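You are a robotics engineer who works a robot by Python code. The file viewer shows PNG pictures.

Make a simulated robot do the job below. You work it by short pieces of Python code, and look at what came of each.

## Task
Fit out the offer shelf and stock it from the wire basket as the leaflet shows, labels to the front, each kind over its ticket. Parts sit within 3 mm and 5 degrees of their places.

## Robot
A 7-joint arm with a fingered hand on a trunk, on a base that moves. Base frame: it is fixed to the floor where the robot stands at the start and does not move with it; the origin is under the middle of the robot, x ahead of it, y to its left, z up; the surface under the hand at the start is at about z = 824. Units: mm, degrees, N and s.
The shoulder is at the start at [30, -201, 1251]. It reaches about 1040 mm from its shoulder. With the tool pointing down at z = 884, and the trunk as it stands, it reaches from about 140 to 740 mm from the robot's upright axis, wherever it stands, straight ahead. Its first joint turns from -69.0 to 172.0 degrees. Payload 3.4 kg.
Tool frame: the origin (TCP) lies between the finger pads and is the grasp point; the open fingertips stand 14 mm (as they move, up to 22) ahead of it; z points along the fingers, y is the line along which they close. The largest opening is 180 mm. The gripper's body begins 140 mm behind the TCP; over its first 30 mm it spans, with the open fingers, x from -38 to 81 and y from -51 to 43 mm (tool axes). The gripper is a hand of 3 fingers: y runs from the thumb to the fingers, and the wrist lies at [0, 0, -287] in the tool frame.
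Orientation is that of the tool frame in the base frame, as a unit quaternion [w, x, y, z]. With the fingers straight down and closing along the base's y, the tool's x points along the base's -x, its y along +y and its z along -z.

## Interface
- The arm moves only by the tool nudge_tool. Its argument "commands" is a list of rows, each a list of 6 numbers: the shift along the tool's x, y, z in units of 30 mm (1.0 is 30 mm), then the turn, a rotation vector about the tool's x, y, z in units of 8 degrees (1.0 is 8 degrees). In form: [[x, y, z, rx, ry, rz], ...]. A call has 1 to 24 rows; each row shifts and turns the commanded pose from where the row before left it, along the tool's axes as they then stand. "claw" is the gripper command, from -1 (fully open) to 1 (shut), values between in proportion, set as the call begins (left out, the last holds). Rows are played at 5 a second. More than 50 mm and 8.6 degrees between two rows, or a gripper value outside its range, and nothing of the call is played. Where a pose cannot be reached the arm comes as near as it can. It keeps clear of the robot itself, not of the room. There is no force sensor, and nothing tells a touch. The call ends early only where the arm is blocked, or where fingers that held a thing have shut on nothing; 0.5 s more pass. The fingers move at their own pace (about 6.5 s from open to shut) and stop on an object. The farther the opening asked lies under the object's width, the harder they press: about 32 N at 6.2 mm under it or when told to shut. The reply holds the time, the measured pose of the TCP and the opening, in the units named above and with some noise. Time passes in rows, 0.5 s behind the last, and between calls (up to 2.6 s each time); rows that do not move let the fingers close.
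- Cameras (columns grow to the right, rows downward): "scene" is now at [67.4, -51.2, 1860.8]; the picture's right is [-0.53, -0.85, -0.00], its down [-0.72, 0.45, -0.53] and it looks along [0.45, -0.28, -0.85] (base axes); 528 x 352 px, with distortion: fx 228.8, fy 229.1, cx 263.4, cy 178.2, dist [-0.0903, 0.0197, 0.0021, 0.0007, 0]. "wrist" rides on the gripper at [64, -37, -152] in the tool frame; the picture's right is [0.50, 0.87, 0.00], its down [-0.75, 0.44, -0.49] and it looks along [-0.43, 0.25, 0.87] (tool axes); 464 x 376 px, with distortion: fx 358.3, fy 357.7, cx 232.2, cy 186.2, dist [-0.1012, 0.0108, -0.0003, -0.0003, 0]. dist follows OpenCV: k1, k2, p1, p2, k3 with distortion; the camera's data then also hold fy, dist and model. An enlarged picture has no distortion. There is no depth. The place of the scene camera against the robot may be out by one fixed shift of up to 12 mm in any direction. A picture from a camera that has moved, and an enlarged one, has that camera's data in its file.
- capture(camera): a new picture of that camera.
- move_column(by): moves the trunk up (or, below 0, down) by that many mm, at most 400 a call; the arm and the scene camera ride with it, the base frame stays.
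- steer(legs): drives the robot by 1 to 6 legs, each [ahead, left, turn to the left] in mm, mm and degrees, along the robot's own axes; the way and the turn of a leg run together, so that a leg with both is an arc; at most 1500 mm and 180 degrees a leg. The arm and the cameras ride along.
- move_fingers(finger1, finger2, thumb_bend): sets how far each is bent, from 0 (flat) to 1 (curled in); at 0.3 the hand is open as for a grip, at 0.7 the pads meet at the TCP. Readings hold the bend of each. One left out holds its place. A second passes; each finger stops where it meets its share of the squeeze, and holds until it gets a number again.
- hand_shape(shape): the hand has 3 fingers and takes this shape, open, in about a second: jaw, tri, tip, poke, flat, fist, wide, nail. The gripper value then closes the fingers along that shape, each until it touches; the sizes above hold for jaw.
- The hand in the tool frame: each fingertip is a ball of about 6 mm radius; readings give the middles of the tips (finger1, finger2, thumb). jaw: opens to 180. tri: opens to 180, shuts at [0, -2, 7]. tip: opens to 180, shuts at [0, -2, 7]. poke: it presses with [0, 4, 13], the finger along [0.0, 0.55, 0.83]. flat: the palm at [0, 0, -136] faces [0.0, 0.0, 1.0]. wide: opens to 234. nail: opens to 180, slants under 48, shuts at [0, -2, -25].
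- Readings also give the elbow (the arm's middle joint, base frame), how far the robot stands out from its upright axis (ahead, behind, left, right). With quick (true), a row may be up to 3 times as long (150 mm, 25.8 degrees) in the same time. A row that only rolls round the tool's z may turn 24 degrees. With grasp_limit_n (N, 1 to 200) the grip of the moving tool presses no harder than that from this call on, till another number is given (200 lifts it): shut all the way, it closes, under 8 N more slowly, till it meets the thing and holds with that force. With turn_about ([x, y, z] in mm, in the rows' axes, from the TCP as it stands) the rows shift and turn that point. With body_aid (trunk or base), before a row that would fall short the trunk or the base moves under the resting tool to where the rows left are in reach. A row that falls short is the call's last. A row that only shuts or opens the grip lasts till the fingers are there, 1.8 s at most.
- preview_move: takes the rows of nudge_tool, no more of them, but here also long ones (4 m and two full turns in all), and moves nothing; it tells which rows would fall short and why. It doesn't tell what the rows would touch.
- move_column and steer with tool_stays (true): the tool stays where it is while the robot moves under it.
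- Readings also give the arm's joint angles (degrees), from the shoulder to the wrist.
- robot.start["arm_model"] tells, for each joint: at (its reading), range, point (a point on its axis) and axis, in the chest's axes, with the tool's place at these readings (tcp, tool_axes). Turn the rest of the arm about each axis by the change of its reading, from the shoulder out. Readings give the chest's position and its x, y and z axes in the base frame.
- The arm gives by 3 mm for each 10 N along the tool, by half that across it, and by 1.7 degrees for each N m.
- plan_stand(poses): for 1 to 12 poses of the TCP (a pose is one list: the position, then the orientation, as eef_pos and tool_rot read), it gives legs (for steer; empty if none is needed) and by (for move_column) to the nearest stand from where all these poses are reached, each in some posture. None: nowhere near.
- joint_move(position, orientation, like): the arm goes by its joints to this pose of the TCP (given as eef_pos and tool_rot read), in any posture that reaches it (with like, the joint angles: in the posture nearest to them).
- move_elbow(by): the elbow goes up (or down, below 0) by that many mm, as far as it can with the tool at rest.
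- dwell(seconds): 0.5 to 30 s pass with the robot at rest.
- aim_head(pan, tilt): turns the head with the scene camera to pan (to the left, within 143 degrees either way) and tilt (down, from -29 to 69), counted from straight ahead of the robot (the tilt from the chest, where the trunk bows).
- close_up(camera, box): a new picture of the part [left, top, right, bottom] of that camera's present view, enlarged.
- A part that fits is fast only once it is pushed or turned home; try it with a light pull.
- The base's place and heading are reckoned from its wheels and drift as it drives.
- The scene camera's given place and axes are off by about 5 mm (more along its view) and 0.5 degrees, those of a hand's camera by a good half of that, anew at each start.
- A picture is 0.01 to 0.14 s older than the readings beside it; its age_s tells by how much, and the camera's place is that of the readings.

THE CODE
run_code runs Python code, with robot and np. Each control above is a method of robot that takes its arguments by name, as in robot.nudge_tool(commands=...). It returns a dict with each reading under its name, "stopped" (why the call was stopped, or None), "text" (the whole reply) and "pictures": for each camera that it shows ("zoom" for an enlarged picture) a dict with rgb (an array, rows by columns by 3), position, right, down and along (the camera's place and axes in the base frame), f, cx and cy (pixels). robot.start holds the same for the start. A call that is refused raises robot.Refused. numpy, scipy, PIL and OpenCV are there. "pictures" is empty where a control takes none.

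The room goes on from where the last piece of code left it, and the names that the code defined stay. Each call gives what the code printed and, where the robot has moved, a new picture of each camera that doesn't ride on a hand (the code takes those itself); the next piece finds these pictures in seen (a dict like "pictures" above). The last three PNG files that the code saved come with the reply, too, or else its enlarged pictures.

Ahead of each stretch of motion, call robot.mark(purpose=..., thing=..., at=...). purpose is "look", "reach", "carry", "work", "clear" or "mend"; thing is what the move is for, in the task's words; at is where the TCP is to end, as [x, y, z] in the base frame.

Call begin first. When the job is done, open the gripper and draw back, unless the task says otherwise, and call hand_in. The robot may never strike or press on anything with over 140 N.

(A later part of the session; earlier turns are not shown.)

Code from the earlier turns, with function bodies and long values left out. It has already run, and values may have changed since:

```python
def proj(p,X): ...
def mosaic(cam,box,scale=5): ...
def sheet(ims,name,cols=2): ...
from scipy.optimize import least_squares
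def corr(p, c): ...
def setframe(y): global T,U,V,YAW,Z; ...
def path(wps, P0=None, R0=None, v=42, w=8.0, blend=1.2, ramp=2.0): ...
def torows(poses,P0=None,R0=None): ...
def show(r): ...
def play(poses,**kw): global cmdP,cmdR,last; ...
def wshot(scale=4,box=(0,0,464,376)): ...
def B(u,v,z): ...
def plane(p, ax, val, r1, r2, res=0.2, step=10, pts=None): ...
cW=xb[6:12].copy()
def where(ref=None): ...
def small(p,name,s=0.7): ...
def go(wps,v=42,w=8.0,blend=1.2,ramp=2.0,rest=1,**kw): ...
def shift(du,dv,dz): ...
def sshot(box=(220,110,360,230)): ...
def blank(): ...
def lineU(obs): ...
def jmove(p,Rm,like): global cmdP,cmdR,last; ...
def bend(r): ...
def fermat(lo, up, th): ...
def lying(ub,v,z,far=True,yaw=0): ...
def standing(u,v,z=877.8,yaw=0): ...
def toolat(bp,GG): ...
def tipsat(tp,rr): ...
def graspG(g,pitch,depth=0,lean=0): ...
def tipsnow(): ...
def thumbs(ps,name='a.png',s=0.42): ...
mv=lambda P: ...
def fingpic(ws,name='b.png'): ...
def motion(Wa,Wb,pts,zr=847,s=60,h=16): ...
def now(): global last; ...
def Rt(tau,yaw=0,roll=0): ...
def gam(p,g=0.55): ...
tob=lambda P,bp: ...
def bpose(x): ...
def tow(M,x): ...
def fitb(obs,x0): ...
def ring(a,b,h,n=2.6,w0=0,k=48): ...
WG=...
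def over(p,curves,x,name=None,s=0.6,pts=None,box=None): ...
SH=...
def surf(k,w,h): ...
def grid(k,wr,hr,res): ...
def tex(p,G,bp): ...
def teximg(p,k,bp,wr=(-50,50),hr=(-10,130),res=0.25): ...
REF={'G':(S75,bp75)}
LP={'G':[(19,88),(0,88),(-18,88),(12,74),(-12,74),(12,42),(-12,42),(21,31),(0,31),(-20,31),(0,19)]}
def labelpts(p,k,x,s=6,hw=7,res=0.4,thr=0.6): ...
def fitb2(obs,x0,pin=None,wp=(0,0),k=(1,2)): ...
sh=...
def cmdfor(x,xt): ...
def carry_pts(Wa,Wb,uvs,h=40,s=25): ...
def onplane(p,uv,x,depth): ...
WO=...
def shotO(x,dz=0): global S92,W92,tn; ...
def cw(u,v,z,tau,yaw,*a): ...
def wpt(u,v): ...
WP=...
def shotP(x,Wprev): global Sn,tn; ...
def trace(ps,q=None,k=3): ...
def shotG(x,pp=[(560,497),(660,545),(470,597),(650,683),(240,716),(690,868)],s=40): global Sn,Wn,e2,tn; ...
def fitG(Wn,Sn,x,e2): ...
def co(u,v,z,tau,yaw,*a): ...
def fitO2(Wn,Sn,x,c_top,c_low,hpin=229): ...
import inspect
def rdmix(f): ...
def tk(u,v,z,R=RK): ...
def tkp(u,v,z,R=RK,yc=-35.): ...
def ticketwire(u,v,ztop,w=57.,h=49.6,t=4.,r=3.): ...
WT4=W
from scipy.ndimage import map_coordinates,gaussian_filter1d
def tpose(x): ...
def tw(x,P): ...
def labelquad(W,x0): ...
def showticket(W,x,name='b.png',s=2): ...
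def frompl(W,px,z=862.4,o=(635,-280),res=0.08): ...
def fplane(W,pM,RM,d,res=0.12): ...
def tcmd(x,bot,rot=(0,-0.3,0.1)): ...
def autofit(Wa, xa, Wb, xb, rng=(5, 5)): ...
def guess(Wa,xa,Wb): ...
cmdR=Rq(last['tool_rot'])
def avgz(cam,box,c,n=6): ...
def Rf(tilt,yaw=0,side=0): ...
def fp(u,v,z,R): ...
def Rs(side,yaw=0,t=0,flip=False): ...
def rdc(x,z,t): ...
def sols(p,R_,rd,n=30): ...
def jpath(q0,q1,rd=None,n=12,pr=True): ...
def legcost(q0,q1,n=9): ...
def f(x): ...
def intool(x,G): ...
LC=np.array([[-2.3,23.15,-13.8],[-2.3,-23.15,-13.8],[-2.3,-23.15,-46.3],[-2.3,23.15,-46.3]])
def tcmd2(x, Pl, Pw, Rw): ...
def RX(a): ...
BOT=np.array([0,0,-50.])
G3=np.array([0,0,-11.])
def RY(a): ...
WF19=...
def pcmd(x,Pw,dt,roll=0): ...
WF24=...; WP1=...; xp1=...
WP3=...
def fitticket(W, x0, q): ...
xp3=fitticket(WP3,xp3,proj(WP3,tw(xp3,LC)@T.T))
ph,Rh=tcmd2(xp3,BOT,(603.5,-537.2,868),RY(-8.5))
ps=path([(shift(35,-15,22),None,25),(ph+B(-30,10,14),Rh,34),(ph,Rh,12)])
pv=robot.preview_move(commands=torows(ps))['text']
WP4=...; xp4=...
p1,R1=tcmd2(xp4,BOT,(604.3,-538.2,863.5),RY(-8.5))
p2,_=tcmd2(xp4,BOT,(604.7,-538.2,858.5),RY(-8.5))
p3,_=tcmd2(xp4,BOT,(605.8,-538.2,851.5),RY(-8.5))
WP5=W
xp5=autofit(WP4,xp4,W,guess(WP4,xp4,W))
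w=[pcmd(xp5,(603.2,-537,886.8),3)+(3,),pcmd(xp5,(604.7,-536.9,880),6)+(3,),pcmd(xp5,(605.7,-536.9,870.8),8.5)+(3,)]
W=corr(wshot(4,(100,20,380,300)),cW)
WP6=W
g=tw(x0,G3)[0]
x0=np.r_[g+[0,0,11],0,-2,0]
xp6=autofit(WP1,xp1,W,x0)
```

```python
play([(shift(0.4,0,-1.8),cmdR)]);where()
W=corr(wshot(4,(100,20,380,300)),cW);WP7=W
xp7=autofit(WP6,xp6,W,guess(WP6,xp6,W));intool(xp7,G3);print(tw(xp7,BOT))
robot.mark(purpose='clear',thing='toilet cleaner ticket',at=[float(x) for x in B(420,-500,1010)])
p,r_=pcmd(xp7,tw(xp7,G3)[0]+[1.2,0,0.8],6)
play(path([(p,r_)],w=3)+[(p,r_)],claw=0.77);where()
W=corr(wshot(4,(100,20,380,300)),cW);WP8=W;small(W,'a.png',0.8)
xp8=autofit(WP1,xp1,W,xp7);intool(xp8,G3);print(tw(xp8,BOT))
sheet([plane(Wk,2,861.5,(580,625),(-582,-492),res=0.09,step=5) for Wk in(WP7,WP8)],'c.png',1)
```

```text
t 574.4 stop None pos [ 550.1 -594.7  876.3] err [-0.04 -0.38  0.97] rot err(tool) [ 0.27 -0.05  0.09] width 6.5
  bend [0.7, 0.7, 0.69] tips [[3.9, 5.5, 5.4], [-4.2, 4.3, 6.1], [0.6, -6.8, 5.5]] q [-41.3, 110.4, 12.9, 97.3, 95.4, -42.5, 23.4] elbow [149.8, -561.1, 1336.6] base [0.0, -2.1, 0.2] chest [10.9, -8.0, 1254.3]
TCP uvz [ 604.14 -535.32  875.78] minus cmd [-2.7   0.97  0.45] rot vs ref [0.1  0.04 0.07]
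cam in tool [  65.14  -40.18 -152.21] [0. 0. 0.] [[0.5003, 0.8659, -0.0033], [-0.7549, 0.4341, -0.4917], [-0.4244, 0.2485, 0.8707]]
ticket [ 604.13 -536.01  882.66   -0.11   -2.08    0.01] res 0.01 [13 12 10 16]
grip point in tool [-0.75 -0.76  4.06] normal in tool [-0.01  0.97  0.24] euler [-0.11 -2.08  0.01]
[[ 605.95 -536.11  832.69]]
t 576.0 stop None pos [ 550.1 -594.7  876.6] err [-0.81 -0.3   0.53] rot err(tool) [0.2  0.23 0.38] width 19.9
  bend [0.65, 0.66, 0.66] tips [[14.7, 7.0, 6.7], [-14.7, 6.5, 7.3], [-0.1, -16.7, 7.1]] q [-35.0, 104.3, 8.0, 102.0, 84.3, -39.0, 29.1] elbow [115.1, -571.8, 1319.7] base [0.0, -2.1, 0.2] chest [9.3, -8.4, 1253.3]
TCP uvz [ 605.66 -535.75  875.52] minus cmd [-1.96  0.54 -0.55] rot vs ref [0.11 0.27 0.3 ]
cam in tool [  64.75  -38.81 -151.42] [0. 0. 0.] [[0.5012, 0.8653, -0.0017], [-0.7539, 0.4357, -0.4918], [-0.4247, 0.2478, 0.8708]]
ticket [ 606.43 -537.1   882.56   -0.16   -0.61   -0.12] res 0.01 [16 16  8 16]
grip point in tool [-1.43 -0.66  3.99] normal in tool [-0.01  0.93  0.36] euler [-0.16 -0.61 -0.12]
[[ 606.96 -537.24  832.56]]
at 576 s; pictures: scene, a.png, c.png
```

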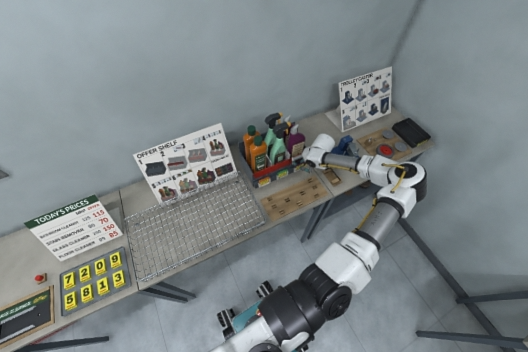

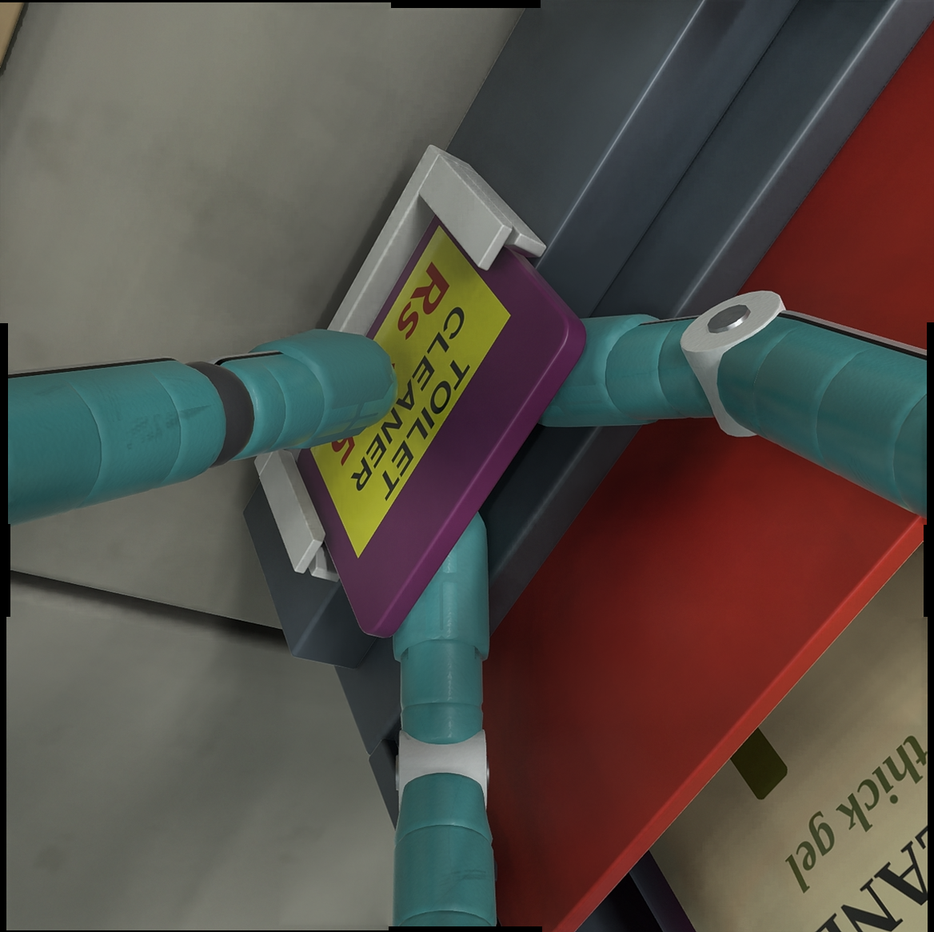

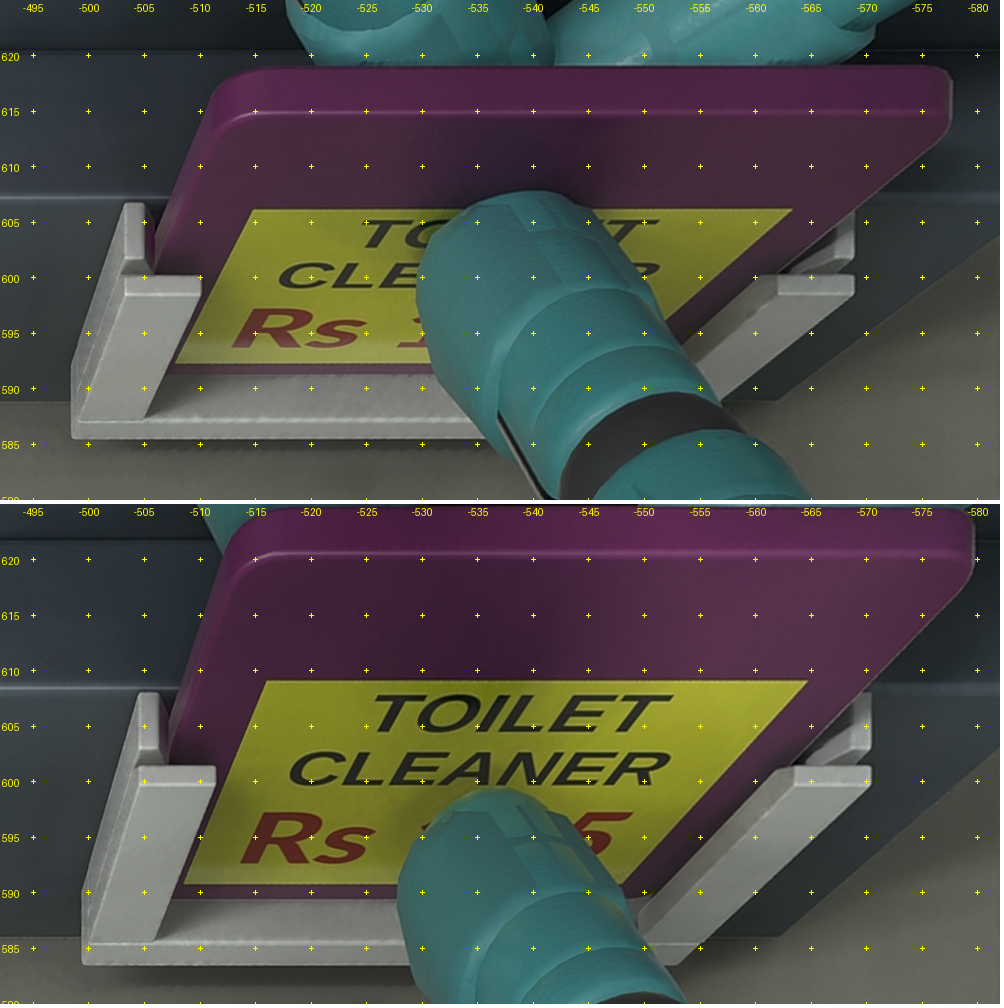

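```python
pe=B(440,-490,1000);Re=Rs(0,8,26)
ps=path([(shift(1.2,0,4),None,4),(shift(1.2,0,24),None,10),(shift(-25,0,46),None,22),(pe,Re,36)],blend=0.9)
pv=robot.preview_move(commands=torows(ps))['text'];print(len(ps),pv[:100]);trace(ps,k=1)
k=next(i for i,(p,_) in enumerate(ps) if (p@T)[0]<570)+1
if pv.startswith('every'):
    robot.mark(purpose='clear',thing='toilet cleaner ticket',at=[float(x) for x in pe])
    play(ps[:k])
    WE0=corr(wshot(3),cW)
    play(ps[k:]+[ps[-1]],claw=-0.2);where()
    WE=corr(wshot(4),cW);small(WE,'a.png',0.55)
    SE=sshot((225,85,355,205));small(SE,'b.png',1.3)
```

```text
12 every row is in reach
fingertips at the last pose, as now bent (base frame): [[398.0, -516.0, 998.0]
[ 608. -536.  877.] [-37. 105.   9. 100.  86. -38.  28.] 0.0 [ 176. -558. 1316.] [ 501. -539. 1143.]
[ 608. -536.  881.] [-37. 105.   9. 101.  86. -38.  28.] 0.0 [ 174. -558. 1317.] [ 501. -539. 1147.]
[ 609. -536.  888.] [-35. 105.   9. 101.  87. -40.  27.] 0.0 [ 172. -559. 1318.] [ 501. -539. 1155.]
[ 606. -536.  898.] [-32. 104.   8. 102.  86. -42.  27.] 0.0 [ 164. -561. 1316.] [ 499. -539. 1164.]
[ 597. -536.  910.] [-24. 101.   4. 104.  85. -46.  26.] 0.0 [ 146. -568. 1306.] [ 490. -539. 1176.]
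[ 578. -534.  923.] [-10. 105. -13. 108.  87. -42.  27.] 0.0 [ 134. -565. 1340.] [ 470. -537. 1189.]
[ 553. -527.  938.] [ -1. 112. -25. 113.  89. -36.  28.] 0.0 [ 120. -556. 1380.] [ 442. -532. 1203.]
[ 525. -517.  954.] [  5. 117. -33. 119.  90. -30.  28.] 0.0 [ 100. -545. 1415.] [ 410. -526. 1217.]
[ 496. -508.  969.] [ 10. 123. -40. 125.  90. -26.  28.] 0.0 [  78. -533. 1444.] [ 378. -520. 1231.]
[ 468. -499.  985.] [ 14. 127. -45. 130.  91. -23.  26.] 0.0 [  54. -520. 1468.] [ 347. -514. 1244.]
[ 447. -492.  996.] [ 18. 131. -48. 134.  93. -21.  23.] 0.0 [  34. -509. 1483.] [ 323. -509. 1255.]
[ 440. -490. 1000.] [ 19. 132. -49. 135.  94. -21.  22.] 0.0 [  27. -505. 1487.] [ 315. -508. 1258.]
t 578.0 stop None pos [ 497.8 -579.1  941.6] err [0.33 0.24 3.31] rot err(tool) [-0.12  0.05  0.04] width 20.1
  bend [0.65, 0.65, 0.66] tips [[15.2, 9.1, 7.2], [-14.4, 8.5, 6.6], [-0.1, -16.7, 7.1]] q [4.9, 109.1, -28.0, 115.0, 85.7, -39.4, 29.4] elbow [51.9, -567.1, 1370.7] base [0.0, -2.0, 0.2] chest [11.1, -7.2, 1255.9]
cam in tool [  64.47  -37.61 -150.73] [0. 0. 0.] [[0.4981, 0.8672, -0.0006], [-0.7551, 0.4333, -0.4922], [-0.4266, 0.2456, 0.8705]]
t 580.5 stop None pos [ 388.3 -530.  1000.1] err [-0.46  1.57  0.1 ] rot err(tool) [0.01 0.08 0.28] width 109.0
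  bend [0.46, 0.46, 0.46] tips [[52.3, 29.9, 8.2], [-52.0, 30.3, 7.9], [0.2, -60.5, 7.9]] q [22.9, 130.6, -51.0, 135.9, 90.5, -23.9, 24.5] elbow [-35.2, -512.4, 1479.1] base [0.0, -2.1, 0.2] chest [10.4, -7.2, 1256.4]
TCP uvz [ 439.26 -490.58  999.59] minus cmd [-0.74 -0.58 -0.41] rot vs ref [0.03 0.09 0.14]
cam in tool [  61.82  -37.68 -151.75] [0. 0. 0.] [[0.5021, 0.8648, 0.0002], [-0.7532, 0.4375, -0.4913], [-0.425, 0.2465, 0.871]]
at 581 s; pictures: scene, a.png, b.png
```

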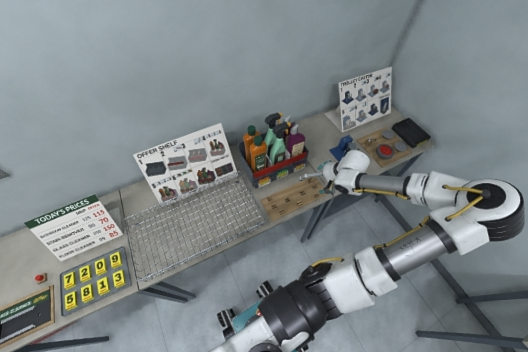

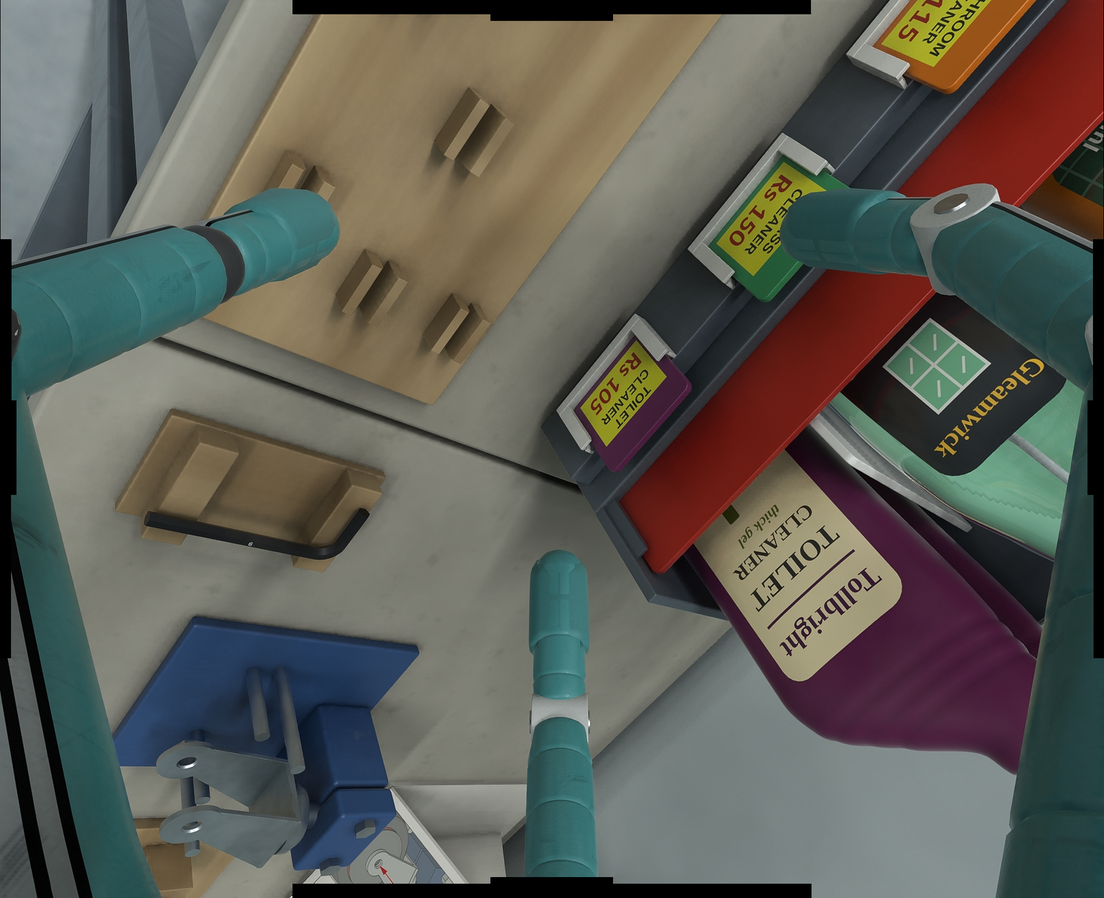

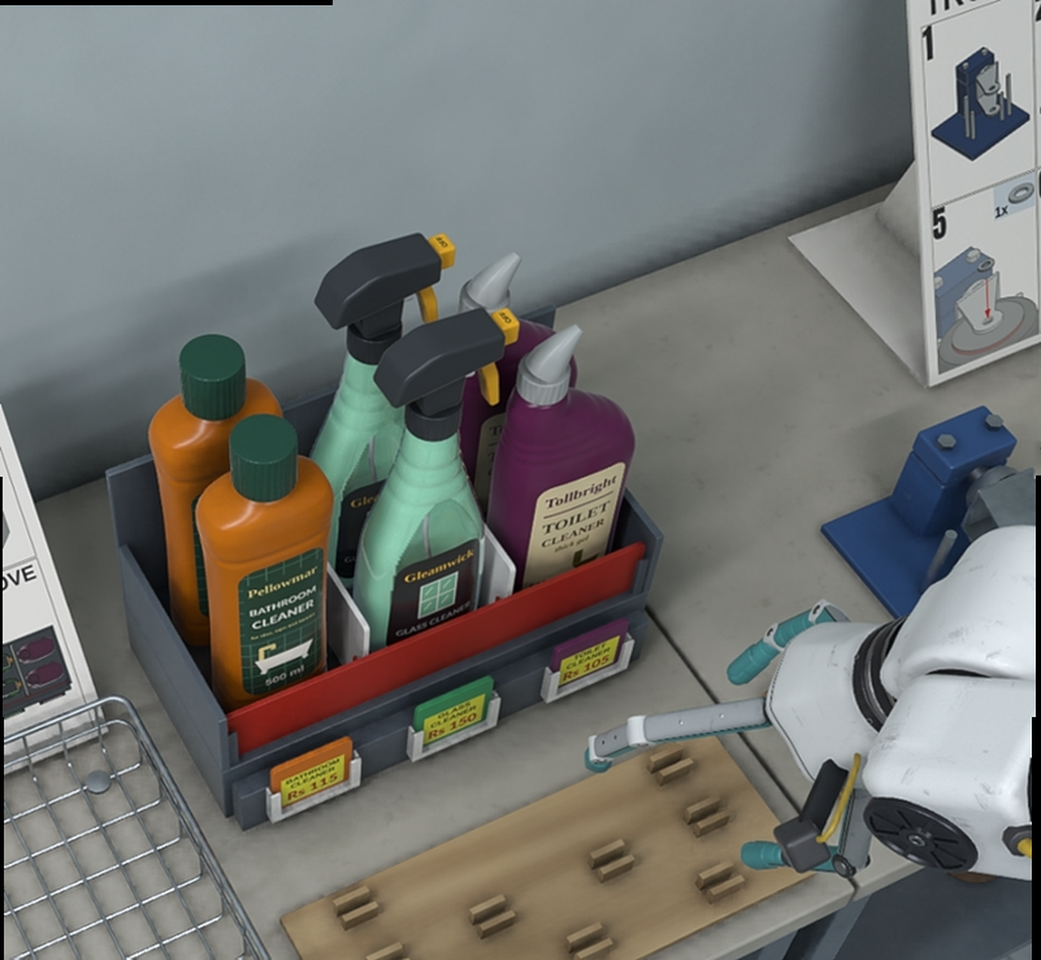

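```python
sheet([plane(WE,0,603.5,(815,895),(-590,-290),res=0.25,step=10),plane(SE,0,603.5,(815,895),(-590,-290),res=0.25,step=10)],'a.png',1)
sheet([plane(Wk,0,649,(880,1010),(-490,-375),res=0.25,step=10) for Wk in (WF19,WF24,WE,WE0)],'b.png',2)
for Wk in (WF19,WF24,WE,WE0,SE): print(Wk['position']@T)
```

```text
[ 540.31 -370.35 1058.48]
[ 486.64 -373.5  1046.81]
[ 329.96 -443.94 1121.81]
[ 455.62 -468.8  1067.8 ]
[  64.12  -42.89 1858.19]
at 581 s; pictures: a.png, b.png
```

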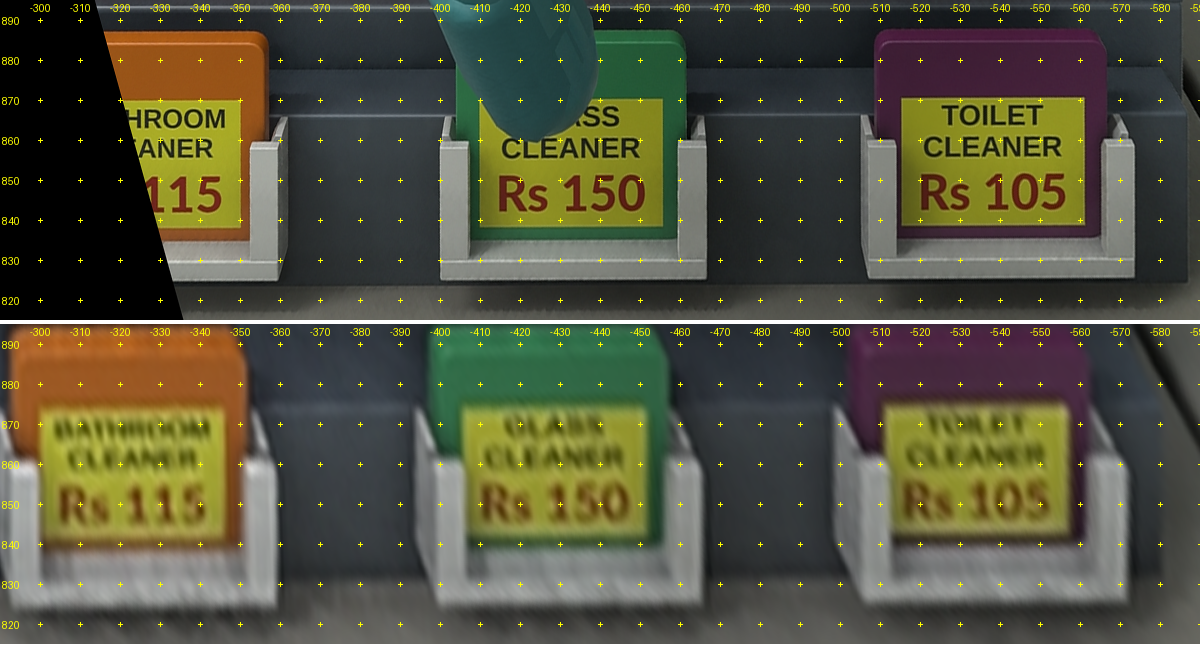

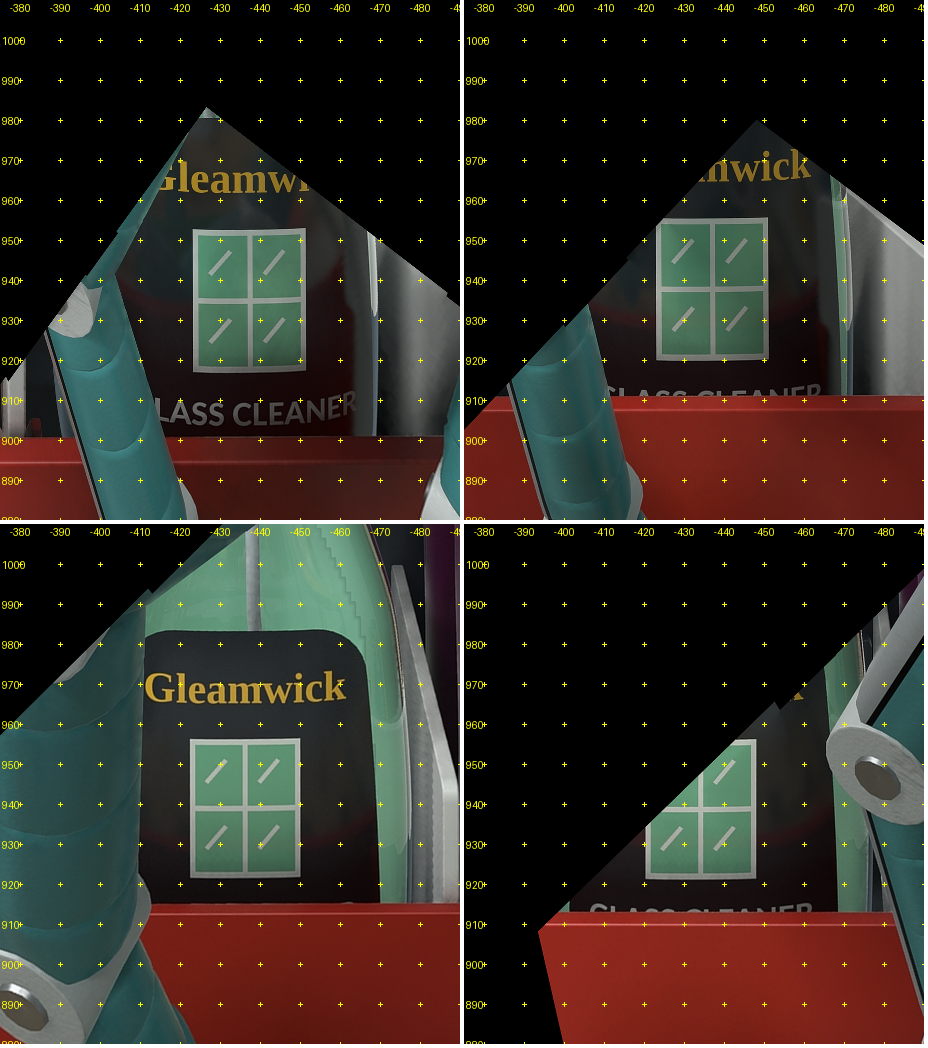

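```python
xG0=np.array([670.5,-434.5,0,0,0,0.])
print(REF.keys(),{k:(REF[k][1][1]@T).round(1) for k in REF},LP['G'])
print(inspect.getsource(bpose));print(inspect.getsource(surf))
for nm,Wc in(('WG',WG),('WO',WO),('WP',WP)):
    print(nm,[(np.min(c,0).round(0).tolist(),np.max(c,0).round(0).tolist()) for c in Wc])
sheet([plane(SE,2,z,(630,790),(-590,-280),res=0.3,step=10) for z in(1085,1135)],'a.png',1)
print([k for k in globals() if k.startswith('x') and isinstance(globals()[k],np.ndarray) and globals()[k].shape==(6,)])
```

```text
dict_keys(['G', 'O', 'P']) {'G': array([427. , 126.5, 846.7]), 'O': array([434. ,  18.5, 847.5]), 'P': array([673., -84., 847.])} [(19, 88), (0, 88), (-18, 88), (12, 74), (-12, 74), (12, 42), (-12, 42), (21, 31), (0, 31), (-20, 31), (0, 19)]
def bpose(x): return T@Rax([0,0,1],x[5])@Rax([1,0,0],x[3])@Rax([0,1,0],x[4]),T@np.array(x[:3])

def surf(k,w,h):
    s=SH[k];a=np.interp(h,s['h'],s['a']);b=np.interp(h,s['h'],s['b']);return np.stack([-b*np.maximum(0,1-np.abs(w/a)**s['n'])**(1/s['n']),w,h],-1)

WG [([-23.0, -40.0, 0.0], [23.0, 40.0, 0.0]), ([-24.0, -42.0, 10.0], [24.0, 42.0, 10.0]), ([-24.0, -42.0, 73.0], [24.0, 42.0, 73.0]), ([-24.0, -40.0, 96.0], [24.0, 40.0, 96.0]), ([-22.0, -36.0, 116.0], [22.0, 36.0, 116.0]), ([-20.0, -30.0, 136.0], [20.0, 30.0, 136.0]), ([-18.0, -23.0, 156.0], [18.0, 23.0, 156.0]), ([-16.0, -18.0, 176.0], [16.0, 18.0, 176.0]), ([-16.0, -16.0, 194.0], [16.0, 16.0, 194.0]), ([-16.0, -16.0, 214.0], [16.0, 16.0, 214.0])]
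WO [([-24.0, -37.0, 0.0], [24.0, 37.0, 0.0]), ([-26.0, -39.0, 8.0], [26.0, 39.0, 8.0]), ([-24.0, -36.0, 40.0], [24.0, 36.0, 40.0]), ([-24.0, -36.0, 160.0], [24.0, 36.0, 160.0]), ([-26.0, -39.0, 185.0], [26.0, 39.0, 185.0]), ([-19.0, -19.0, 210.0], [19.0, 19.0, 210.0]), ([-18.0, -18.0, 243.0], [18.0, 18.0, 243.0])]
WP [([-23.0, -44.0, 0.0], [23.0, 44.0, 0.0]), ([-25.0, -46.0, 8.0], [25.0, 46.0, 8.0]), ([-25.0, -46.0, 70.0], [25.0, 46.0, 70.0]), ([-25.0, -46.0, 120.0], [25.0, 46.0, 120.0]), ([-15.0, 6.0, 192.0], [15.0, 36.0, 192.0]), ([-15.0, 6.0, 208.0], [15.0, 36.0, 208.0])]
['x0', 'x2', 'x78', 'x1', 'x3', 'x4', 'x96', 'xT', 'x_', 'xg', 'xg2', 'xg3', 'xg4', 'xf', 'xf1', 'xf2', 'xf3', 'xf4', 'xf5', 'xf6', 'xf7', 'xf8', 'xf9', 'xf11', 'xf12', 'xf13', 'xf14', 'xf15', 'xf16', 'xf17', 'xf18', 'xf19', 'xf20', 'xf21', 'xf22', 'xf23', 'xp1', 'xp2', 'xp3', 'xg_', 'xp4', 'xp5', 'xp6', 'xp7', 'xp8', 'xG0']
at 581 s; pictures: a.png
```

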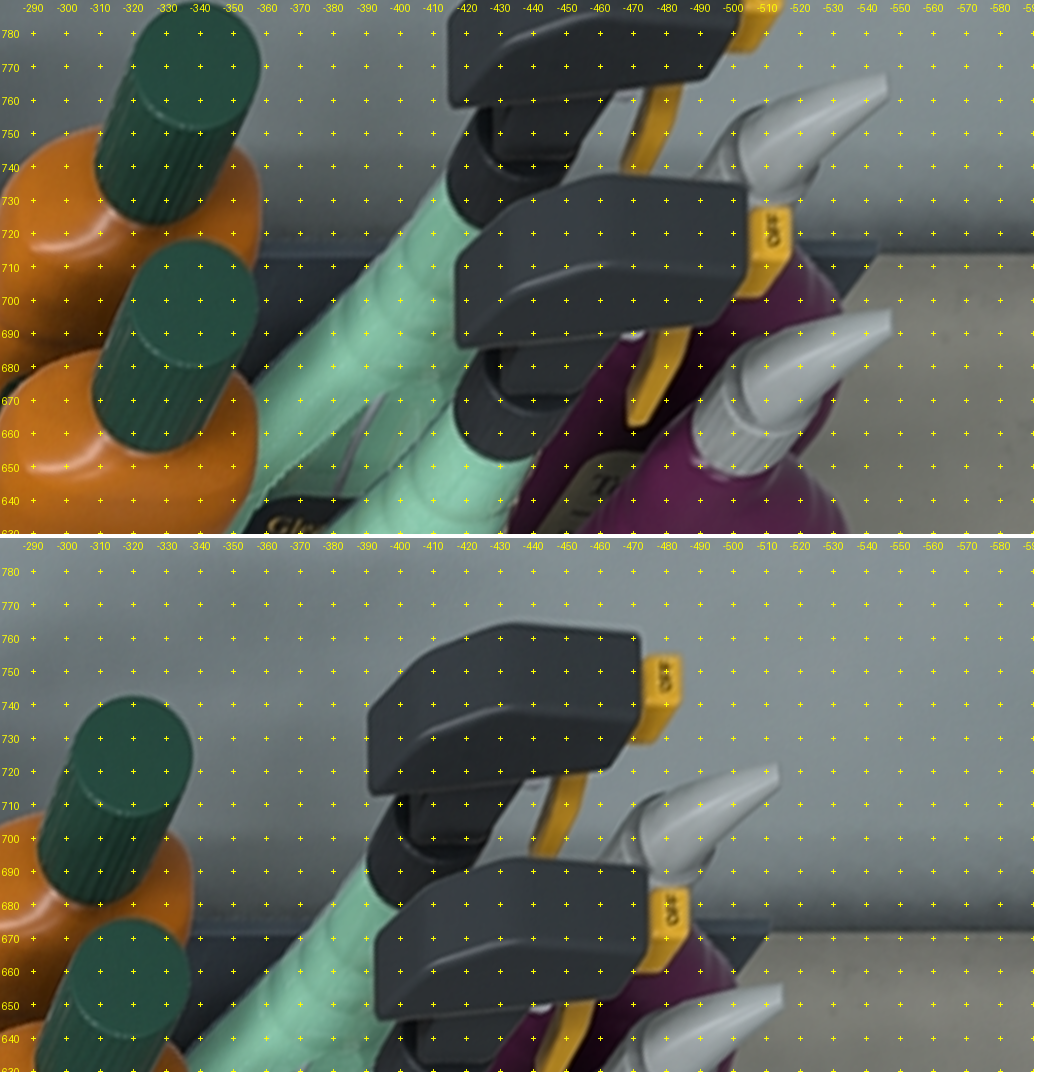

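```python
def shifted(p,d): return dict(p,position=np.array(p['position'])+B(*d))
WEc=shifted(WE,(-0.7,2.3,-0.5));W19c=shifted(WF19,(0.1,0,0));W24c=shifted(WF24,(-0.2,0.3,0.5));WP4c=shifted(WP4,(0.3,0.7,-0.5));WT4c=shifted(WT4,(-0.4,-0.3,-0.4))
xG=np.array([668.5,-434.2,882,0,0,0.])
for it in range(2):
    obs=[(o,1) for o in(labelpts(p,'G',xG) for p in(WEc,W19c,W24c)) if len(o[1])];print([len(o[0][1]) for o in obs]);xG=fitb2(obs,xG)
xP=np.array([669,-536,882,0,0,0.])
for it in range(2):
    obs=[(o,1) for o in(labelpts(p,'P',xP) for p in(WEc,WP4c)) if len(o[1])];print([len(o[0][1]) for o in obs]);xP=fitb2(obs,xP)
print(SH['G']);print(sh@T)
over(SE,WG,xG,'a.png',1.2)
plane(WEc,0,660,(880,1040),(-600,-380),res=0.2,step=10).save('b.png')
Lf=mosaic('scene',[205,160,250,190],6);small(Lf,'c.png',2)
```

```text
[7, 4, 3]
pose [ 669.  -433.9  884.5    0.2   -1.8    0.2] res [ 4.6  1.6  0.8  0.5  1.8  1.7 -0.5  0.1 -1.1  0.3 -0.3  0.8 -0.5  0.3 -0.1 -0.4 -2.4  0.1 -1.1  0.8  2.4  3.1 -3.7 -4.6  1.4 -4.8  0.6 -5.1]
[7, 4, 3]
pose [ 669.  -433.9  884.4    0.2   -1.7    0.1] res [ 4.8  1.9  1.   0.4  1.8  1.7 -0.3 -0.  -1.1  0.2 -0.1  0.6 -0.4  0.1 -0.1 -0.  -2.3  0.4 -0.7  0.4  2.7  2.8 -3.3 -6.2  0.6 -3.9  0.4 -5.7]
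[10, 2]
pose [ 669.7 -536.5  882.    -0.7   -1.8   -1.9] res [ 0.8 -1.4 -0.  -0.3 -0.3  1.  -0.  -0.5 -0.5  1.1 -0.3  1.6  0.1  0.3 -0.2  2.1 -0.1  2.2 -5.4 -3.6  0.3 -1.6  0.8 -0. ]
[10, 2]
pose [ 669.6 -536.4  881.9   -0.6   -1.7   -1.9] res [ 0.8 -1.2 -0.1 -0.1 -0.2  1.   0.  -0.2 -0.6  0.8 -0.3  1.6  0.1  0.2 -0.2  1.9 -0.1  1.8 -5.4 -4.4  0.4 -3.1  0.8  0.3]
{'h': [0, 10, 70, 93, 113, 133], 'a': [40, 42, 42, 39.5, 36, 30], 'b': [23, 24.5, 24.5, 23.5, 22, 20], 'n': 2.6}
[[ 629.7 -273.2  924.3]
 [ 629.7 -587.6  924.3]
 [ 777.9 -377.8  952.5]
 [ 633.7 -377.8  952.5]
 [ 633.7 -483.8  952.5]]
at 581 s; pictures: a.png, b.png, c.png
```

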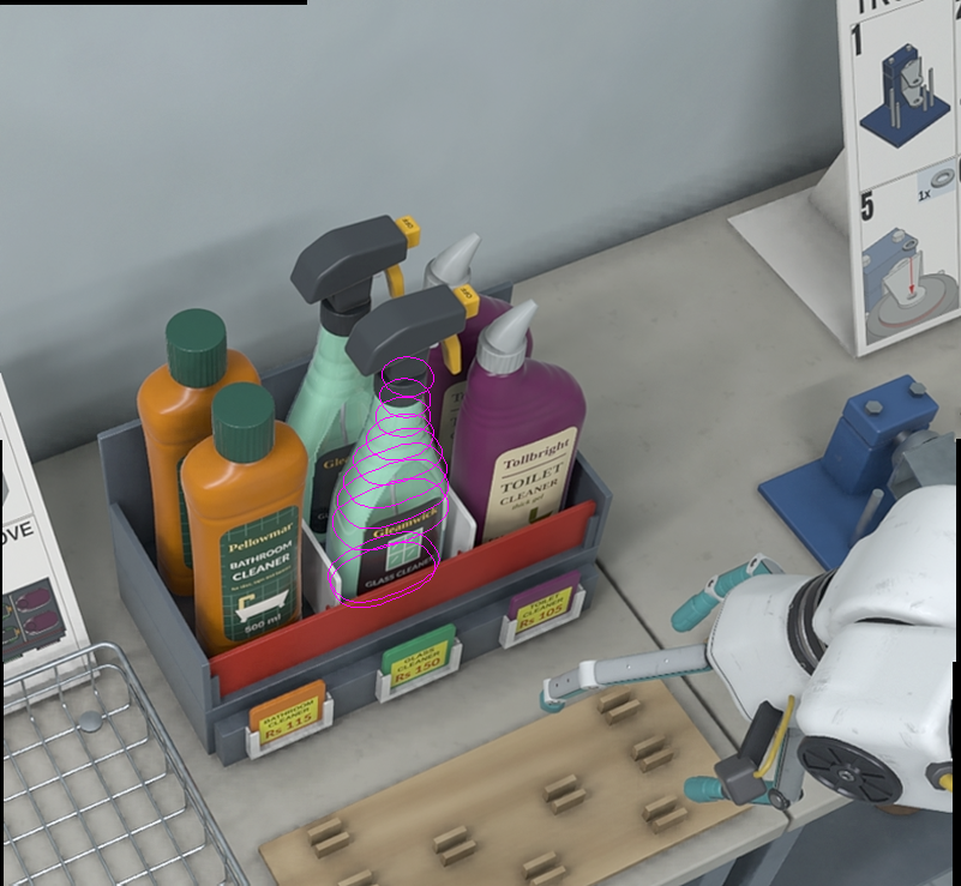

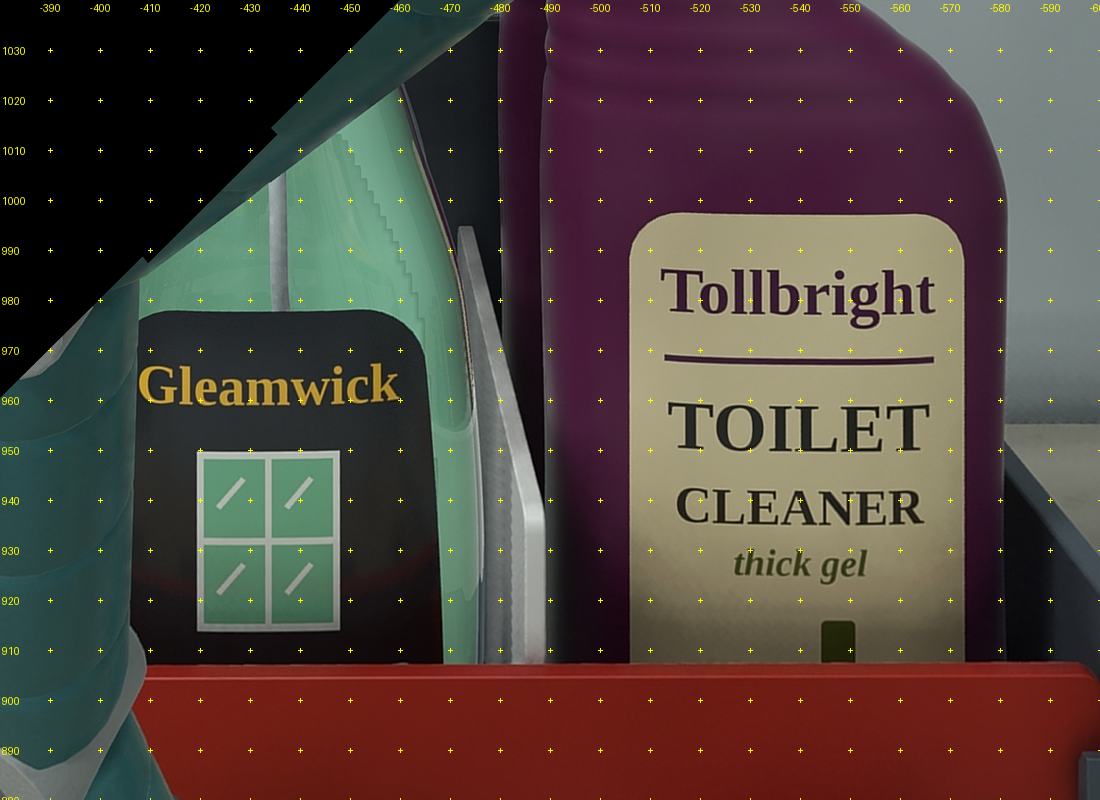

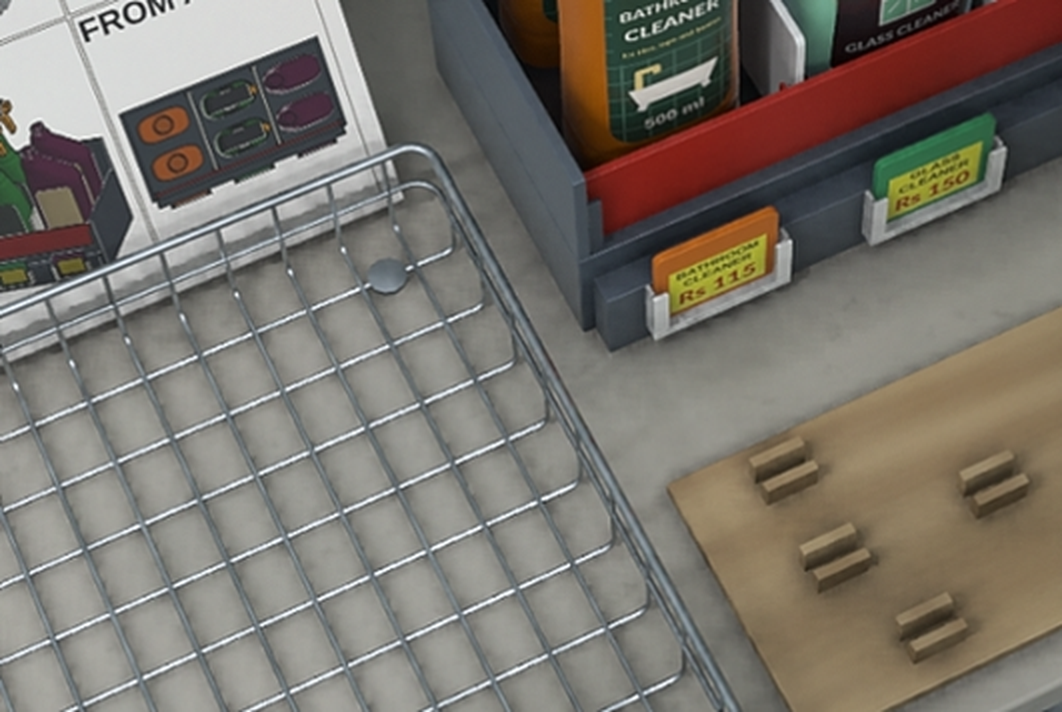

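```python
robot.mark(purpose='mend',thing='front glass cleaner',at=[float(x) for x in B(636,-469,940)])
last=robot.hand_shape(shape='poke');show(last)
W=corr(wshot(2),cW);small(W,'a.png',0.9)
S=sshot((290,145,378,204));small(S,'b.png',1.6)
```

```text
t 582.1 stop None pos [ 388.2 -530.  1000.3] err [-0.56  1.57  0.3 ] rot err(tool) [0.01 0.12 0.12] width 0.0
  bend [0.74, 0.75, 0.7] tips [[13.6, 7.6, -45.6], [-10.8, 6.1, -39.8], [-0.4, 1.8, 6.7]] q [22.9, 130.6, -51.0, 135.9, 90.5, -23.9, 24.5] elbow [-35.2, -512.4, 1479.1] base [0.0, -2.1, 0.2] chest [10.3, -7.1, 1256.4]
cam in tool [  62.12  -37.51 -151.71] [0. 0. 0.] [[0.4992, 0.8665, 0.0001], [-0.7542, 0.4347, -0.4922], [-0.4265, 0.2457, 0.8706]]
at 582 s; pictures: scene, a.png, b.png
```

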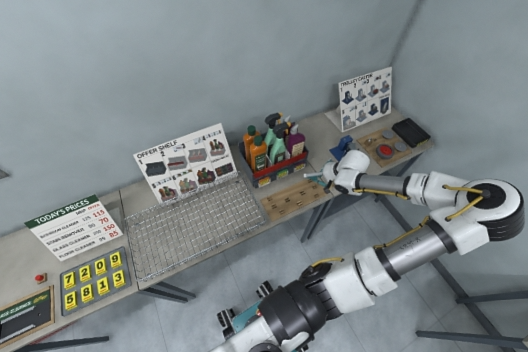

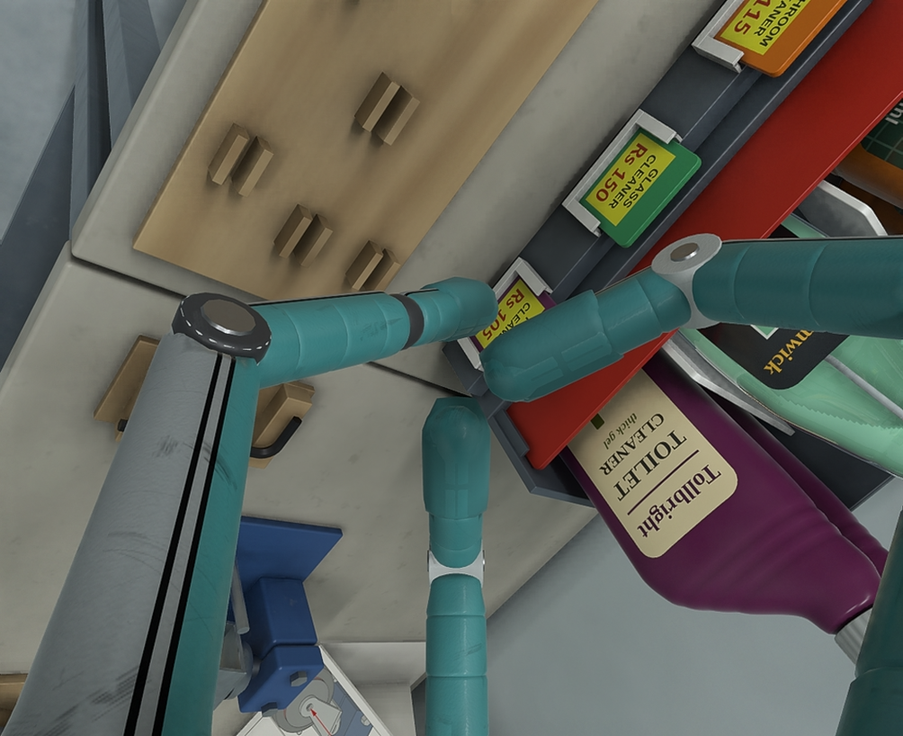

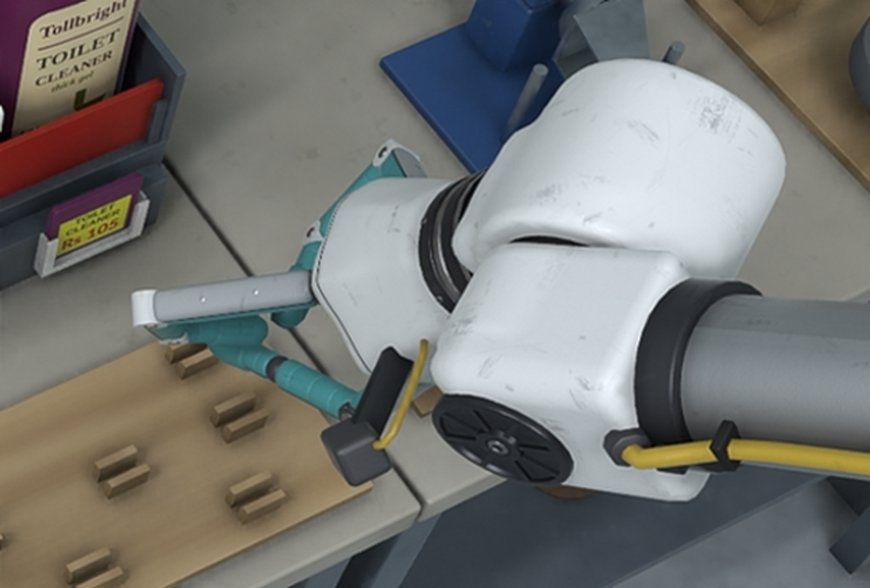

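```python
TIP=np.array([0,1.5,7.]);RN=Rs(0,0,43)
def tipp(u,v,z): return B(u,v,z)-RN@TIP
ps=path([(tipp(605,-471.5,960),RN,36),(tipp(636,-471.5,937.5),RN,10)])
pv=robot.preview_move(commands=torows(ps))['text'];print(len(ps),pv[:100]);trace(ps,k=1)
blank()
```

```text
11 every row is in reach
fingertips at the last pose, as now bent (base frame): [[557.0, -517.0, 981.0]
[ 448. -489.  998.] [ 22. 129. -51. 134.  88. -23.  26.] 0.0 [  21. -518. 1471.] [ 320. -506. 1254.]
[ 473. -486.  993.] [ 24. 124. -53. 133.  77. -24.  35.] 0.0 [  26. -534. 1445.] [ 332. -501. 1243.]
[ 505. -482.  985.] [ 27. 118. -55. 131.  65. -26.  44.] 0.0 [  33. -553. 1406.] [ 349. -494. 1226.]
[ 538. -479.  978.] [ 30. 112. -57. 128.  56. -29.  52.] 0.0 [  45. -567. 1367.] [ 367. -487. 1209.]
[ 569. -475.  971.] [ 32. 106. -58. 125.  47. -30.  58.] 0.0 [  61. -576. 1333.] [ 385. -479. 1192.]
[ 592. -473.  964.] [ 33. 102. -59. 123.  42. -31.  61.] 0.0 [  74. -579. 1308.] [ 400. -474. 1178.]
[ 607. -472.  958.] [ 33.  99. -59. 121.  40. -32.  62.] 0.0 [  84. -580. 1292.] [ 411. -472. 1168.]
[ 615. -472.  953.] [ 33.  97. -58. 119.  40. -33.  61.] 0.0 [  90. -580. 1282.] [ 419. -472. 1163.]
[ 623. -472.  947.] [ 33.  95. -58. 118.  41. -33.  60.] 0.0 [  96. -580. 1273.] [ 427. -472. 1157.]
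[ 628. -472.  943.] [ 33.  94. -57. 117.  41. -34.  59.] 0.0 [ 101. -580. 1266.] [ 432. -472. 1153.]
[ 630. -472.  942.] [ 33.  94. -57. 117.  41. -34.  59.] 0.0 [ 102. -580. 1264.] [ 434. -472. 1152.]
at 582 s; pictures: scene, n.png
```

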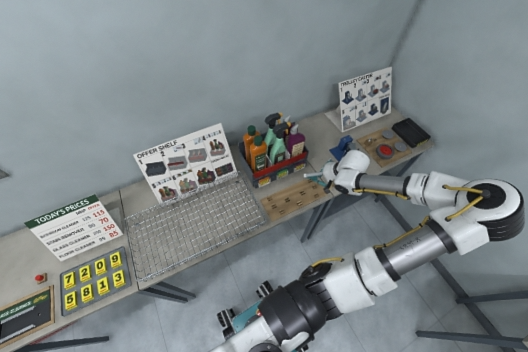

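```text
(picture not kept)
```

```python
play(ps+[ps[-1]]);pM,RM=where();print('tip',(pM+RM@TIP)@T)
W=corr(wshot(4),cW);WN1=W;small(W,'a.png',0.55)
SN1=sshot((225,85,355,205));small(SN1,'b.png',1.0)
sheet([plane(W,0,600,(815,895),(-480,-385),res=0.18,step=10),plane(W,0,643.5,(900,990),(-500,-400),res=0.18,step=10)],'c.png',2);print(W['position']@T)
```

```text
t 585.2 stop None pos [ 579.6 -530.6  941.5] err [-0.19  1.58 -0.1 ] rot err(tool) [0.08 0.04 0.11] width 0.0
  bend [0.74, 0.74, 0.7] tips [[14.3, 8.5, -45.5], [-14.0, 8.0, -45.6], [-0.2, 0.3, 6.9]] q [31.4, 94.3, -55.4, 118.1, 39.8, -34.7, 60.6] elbow [44.5, -586.2, 1266.9] base [0.0, -2.1, 0.2] chest [10.5, -8.3, 1256.4]
TCP uvz [ 630.28 -471.51  941.33] minus cmd [ 0.15 -0.01 -0.26] rot vs ref [ 0.04 -0.01  0.06]
tip [ 636.15 -471.51  937.23]
cam in tool [  62.53  -36.9  -151.46] [0. 0. 0.] [[0.5008, 0.8656, -0.0001], [-0.7533, 0.4357, -0.4926], [-0.4263, 0.2467, 0.8702]]
[ 497.29 -409.9  1028.35]
at 585 s; pictures: scene, a.png, b.png, c.png
```

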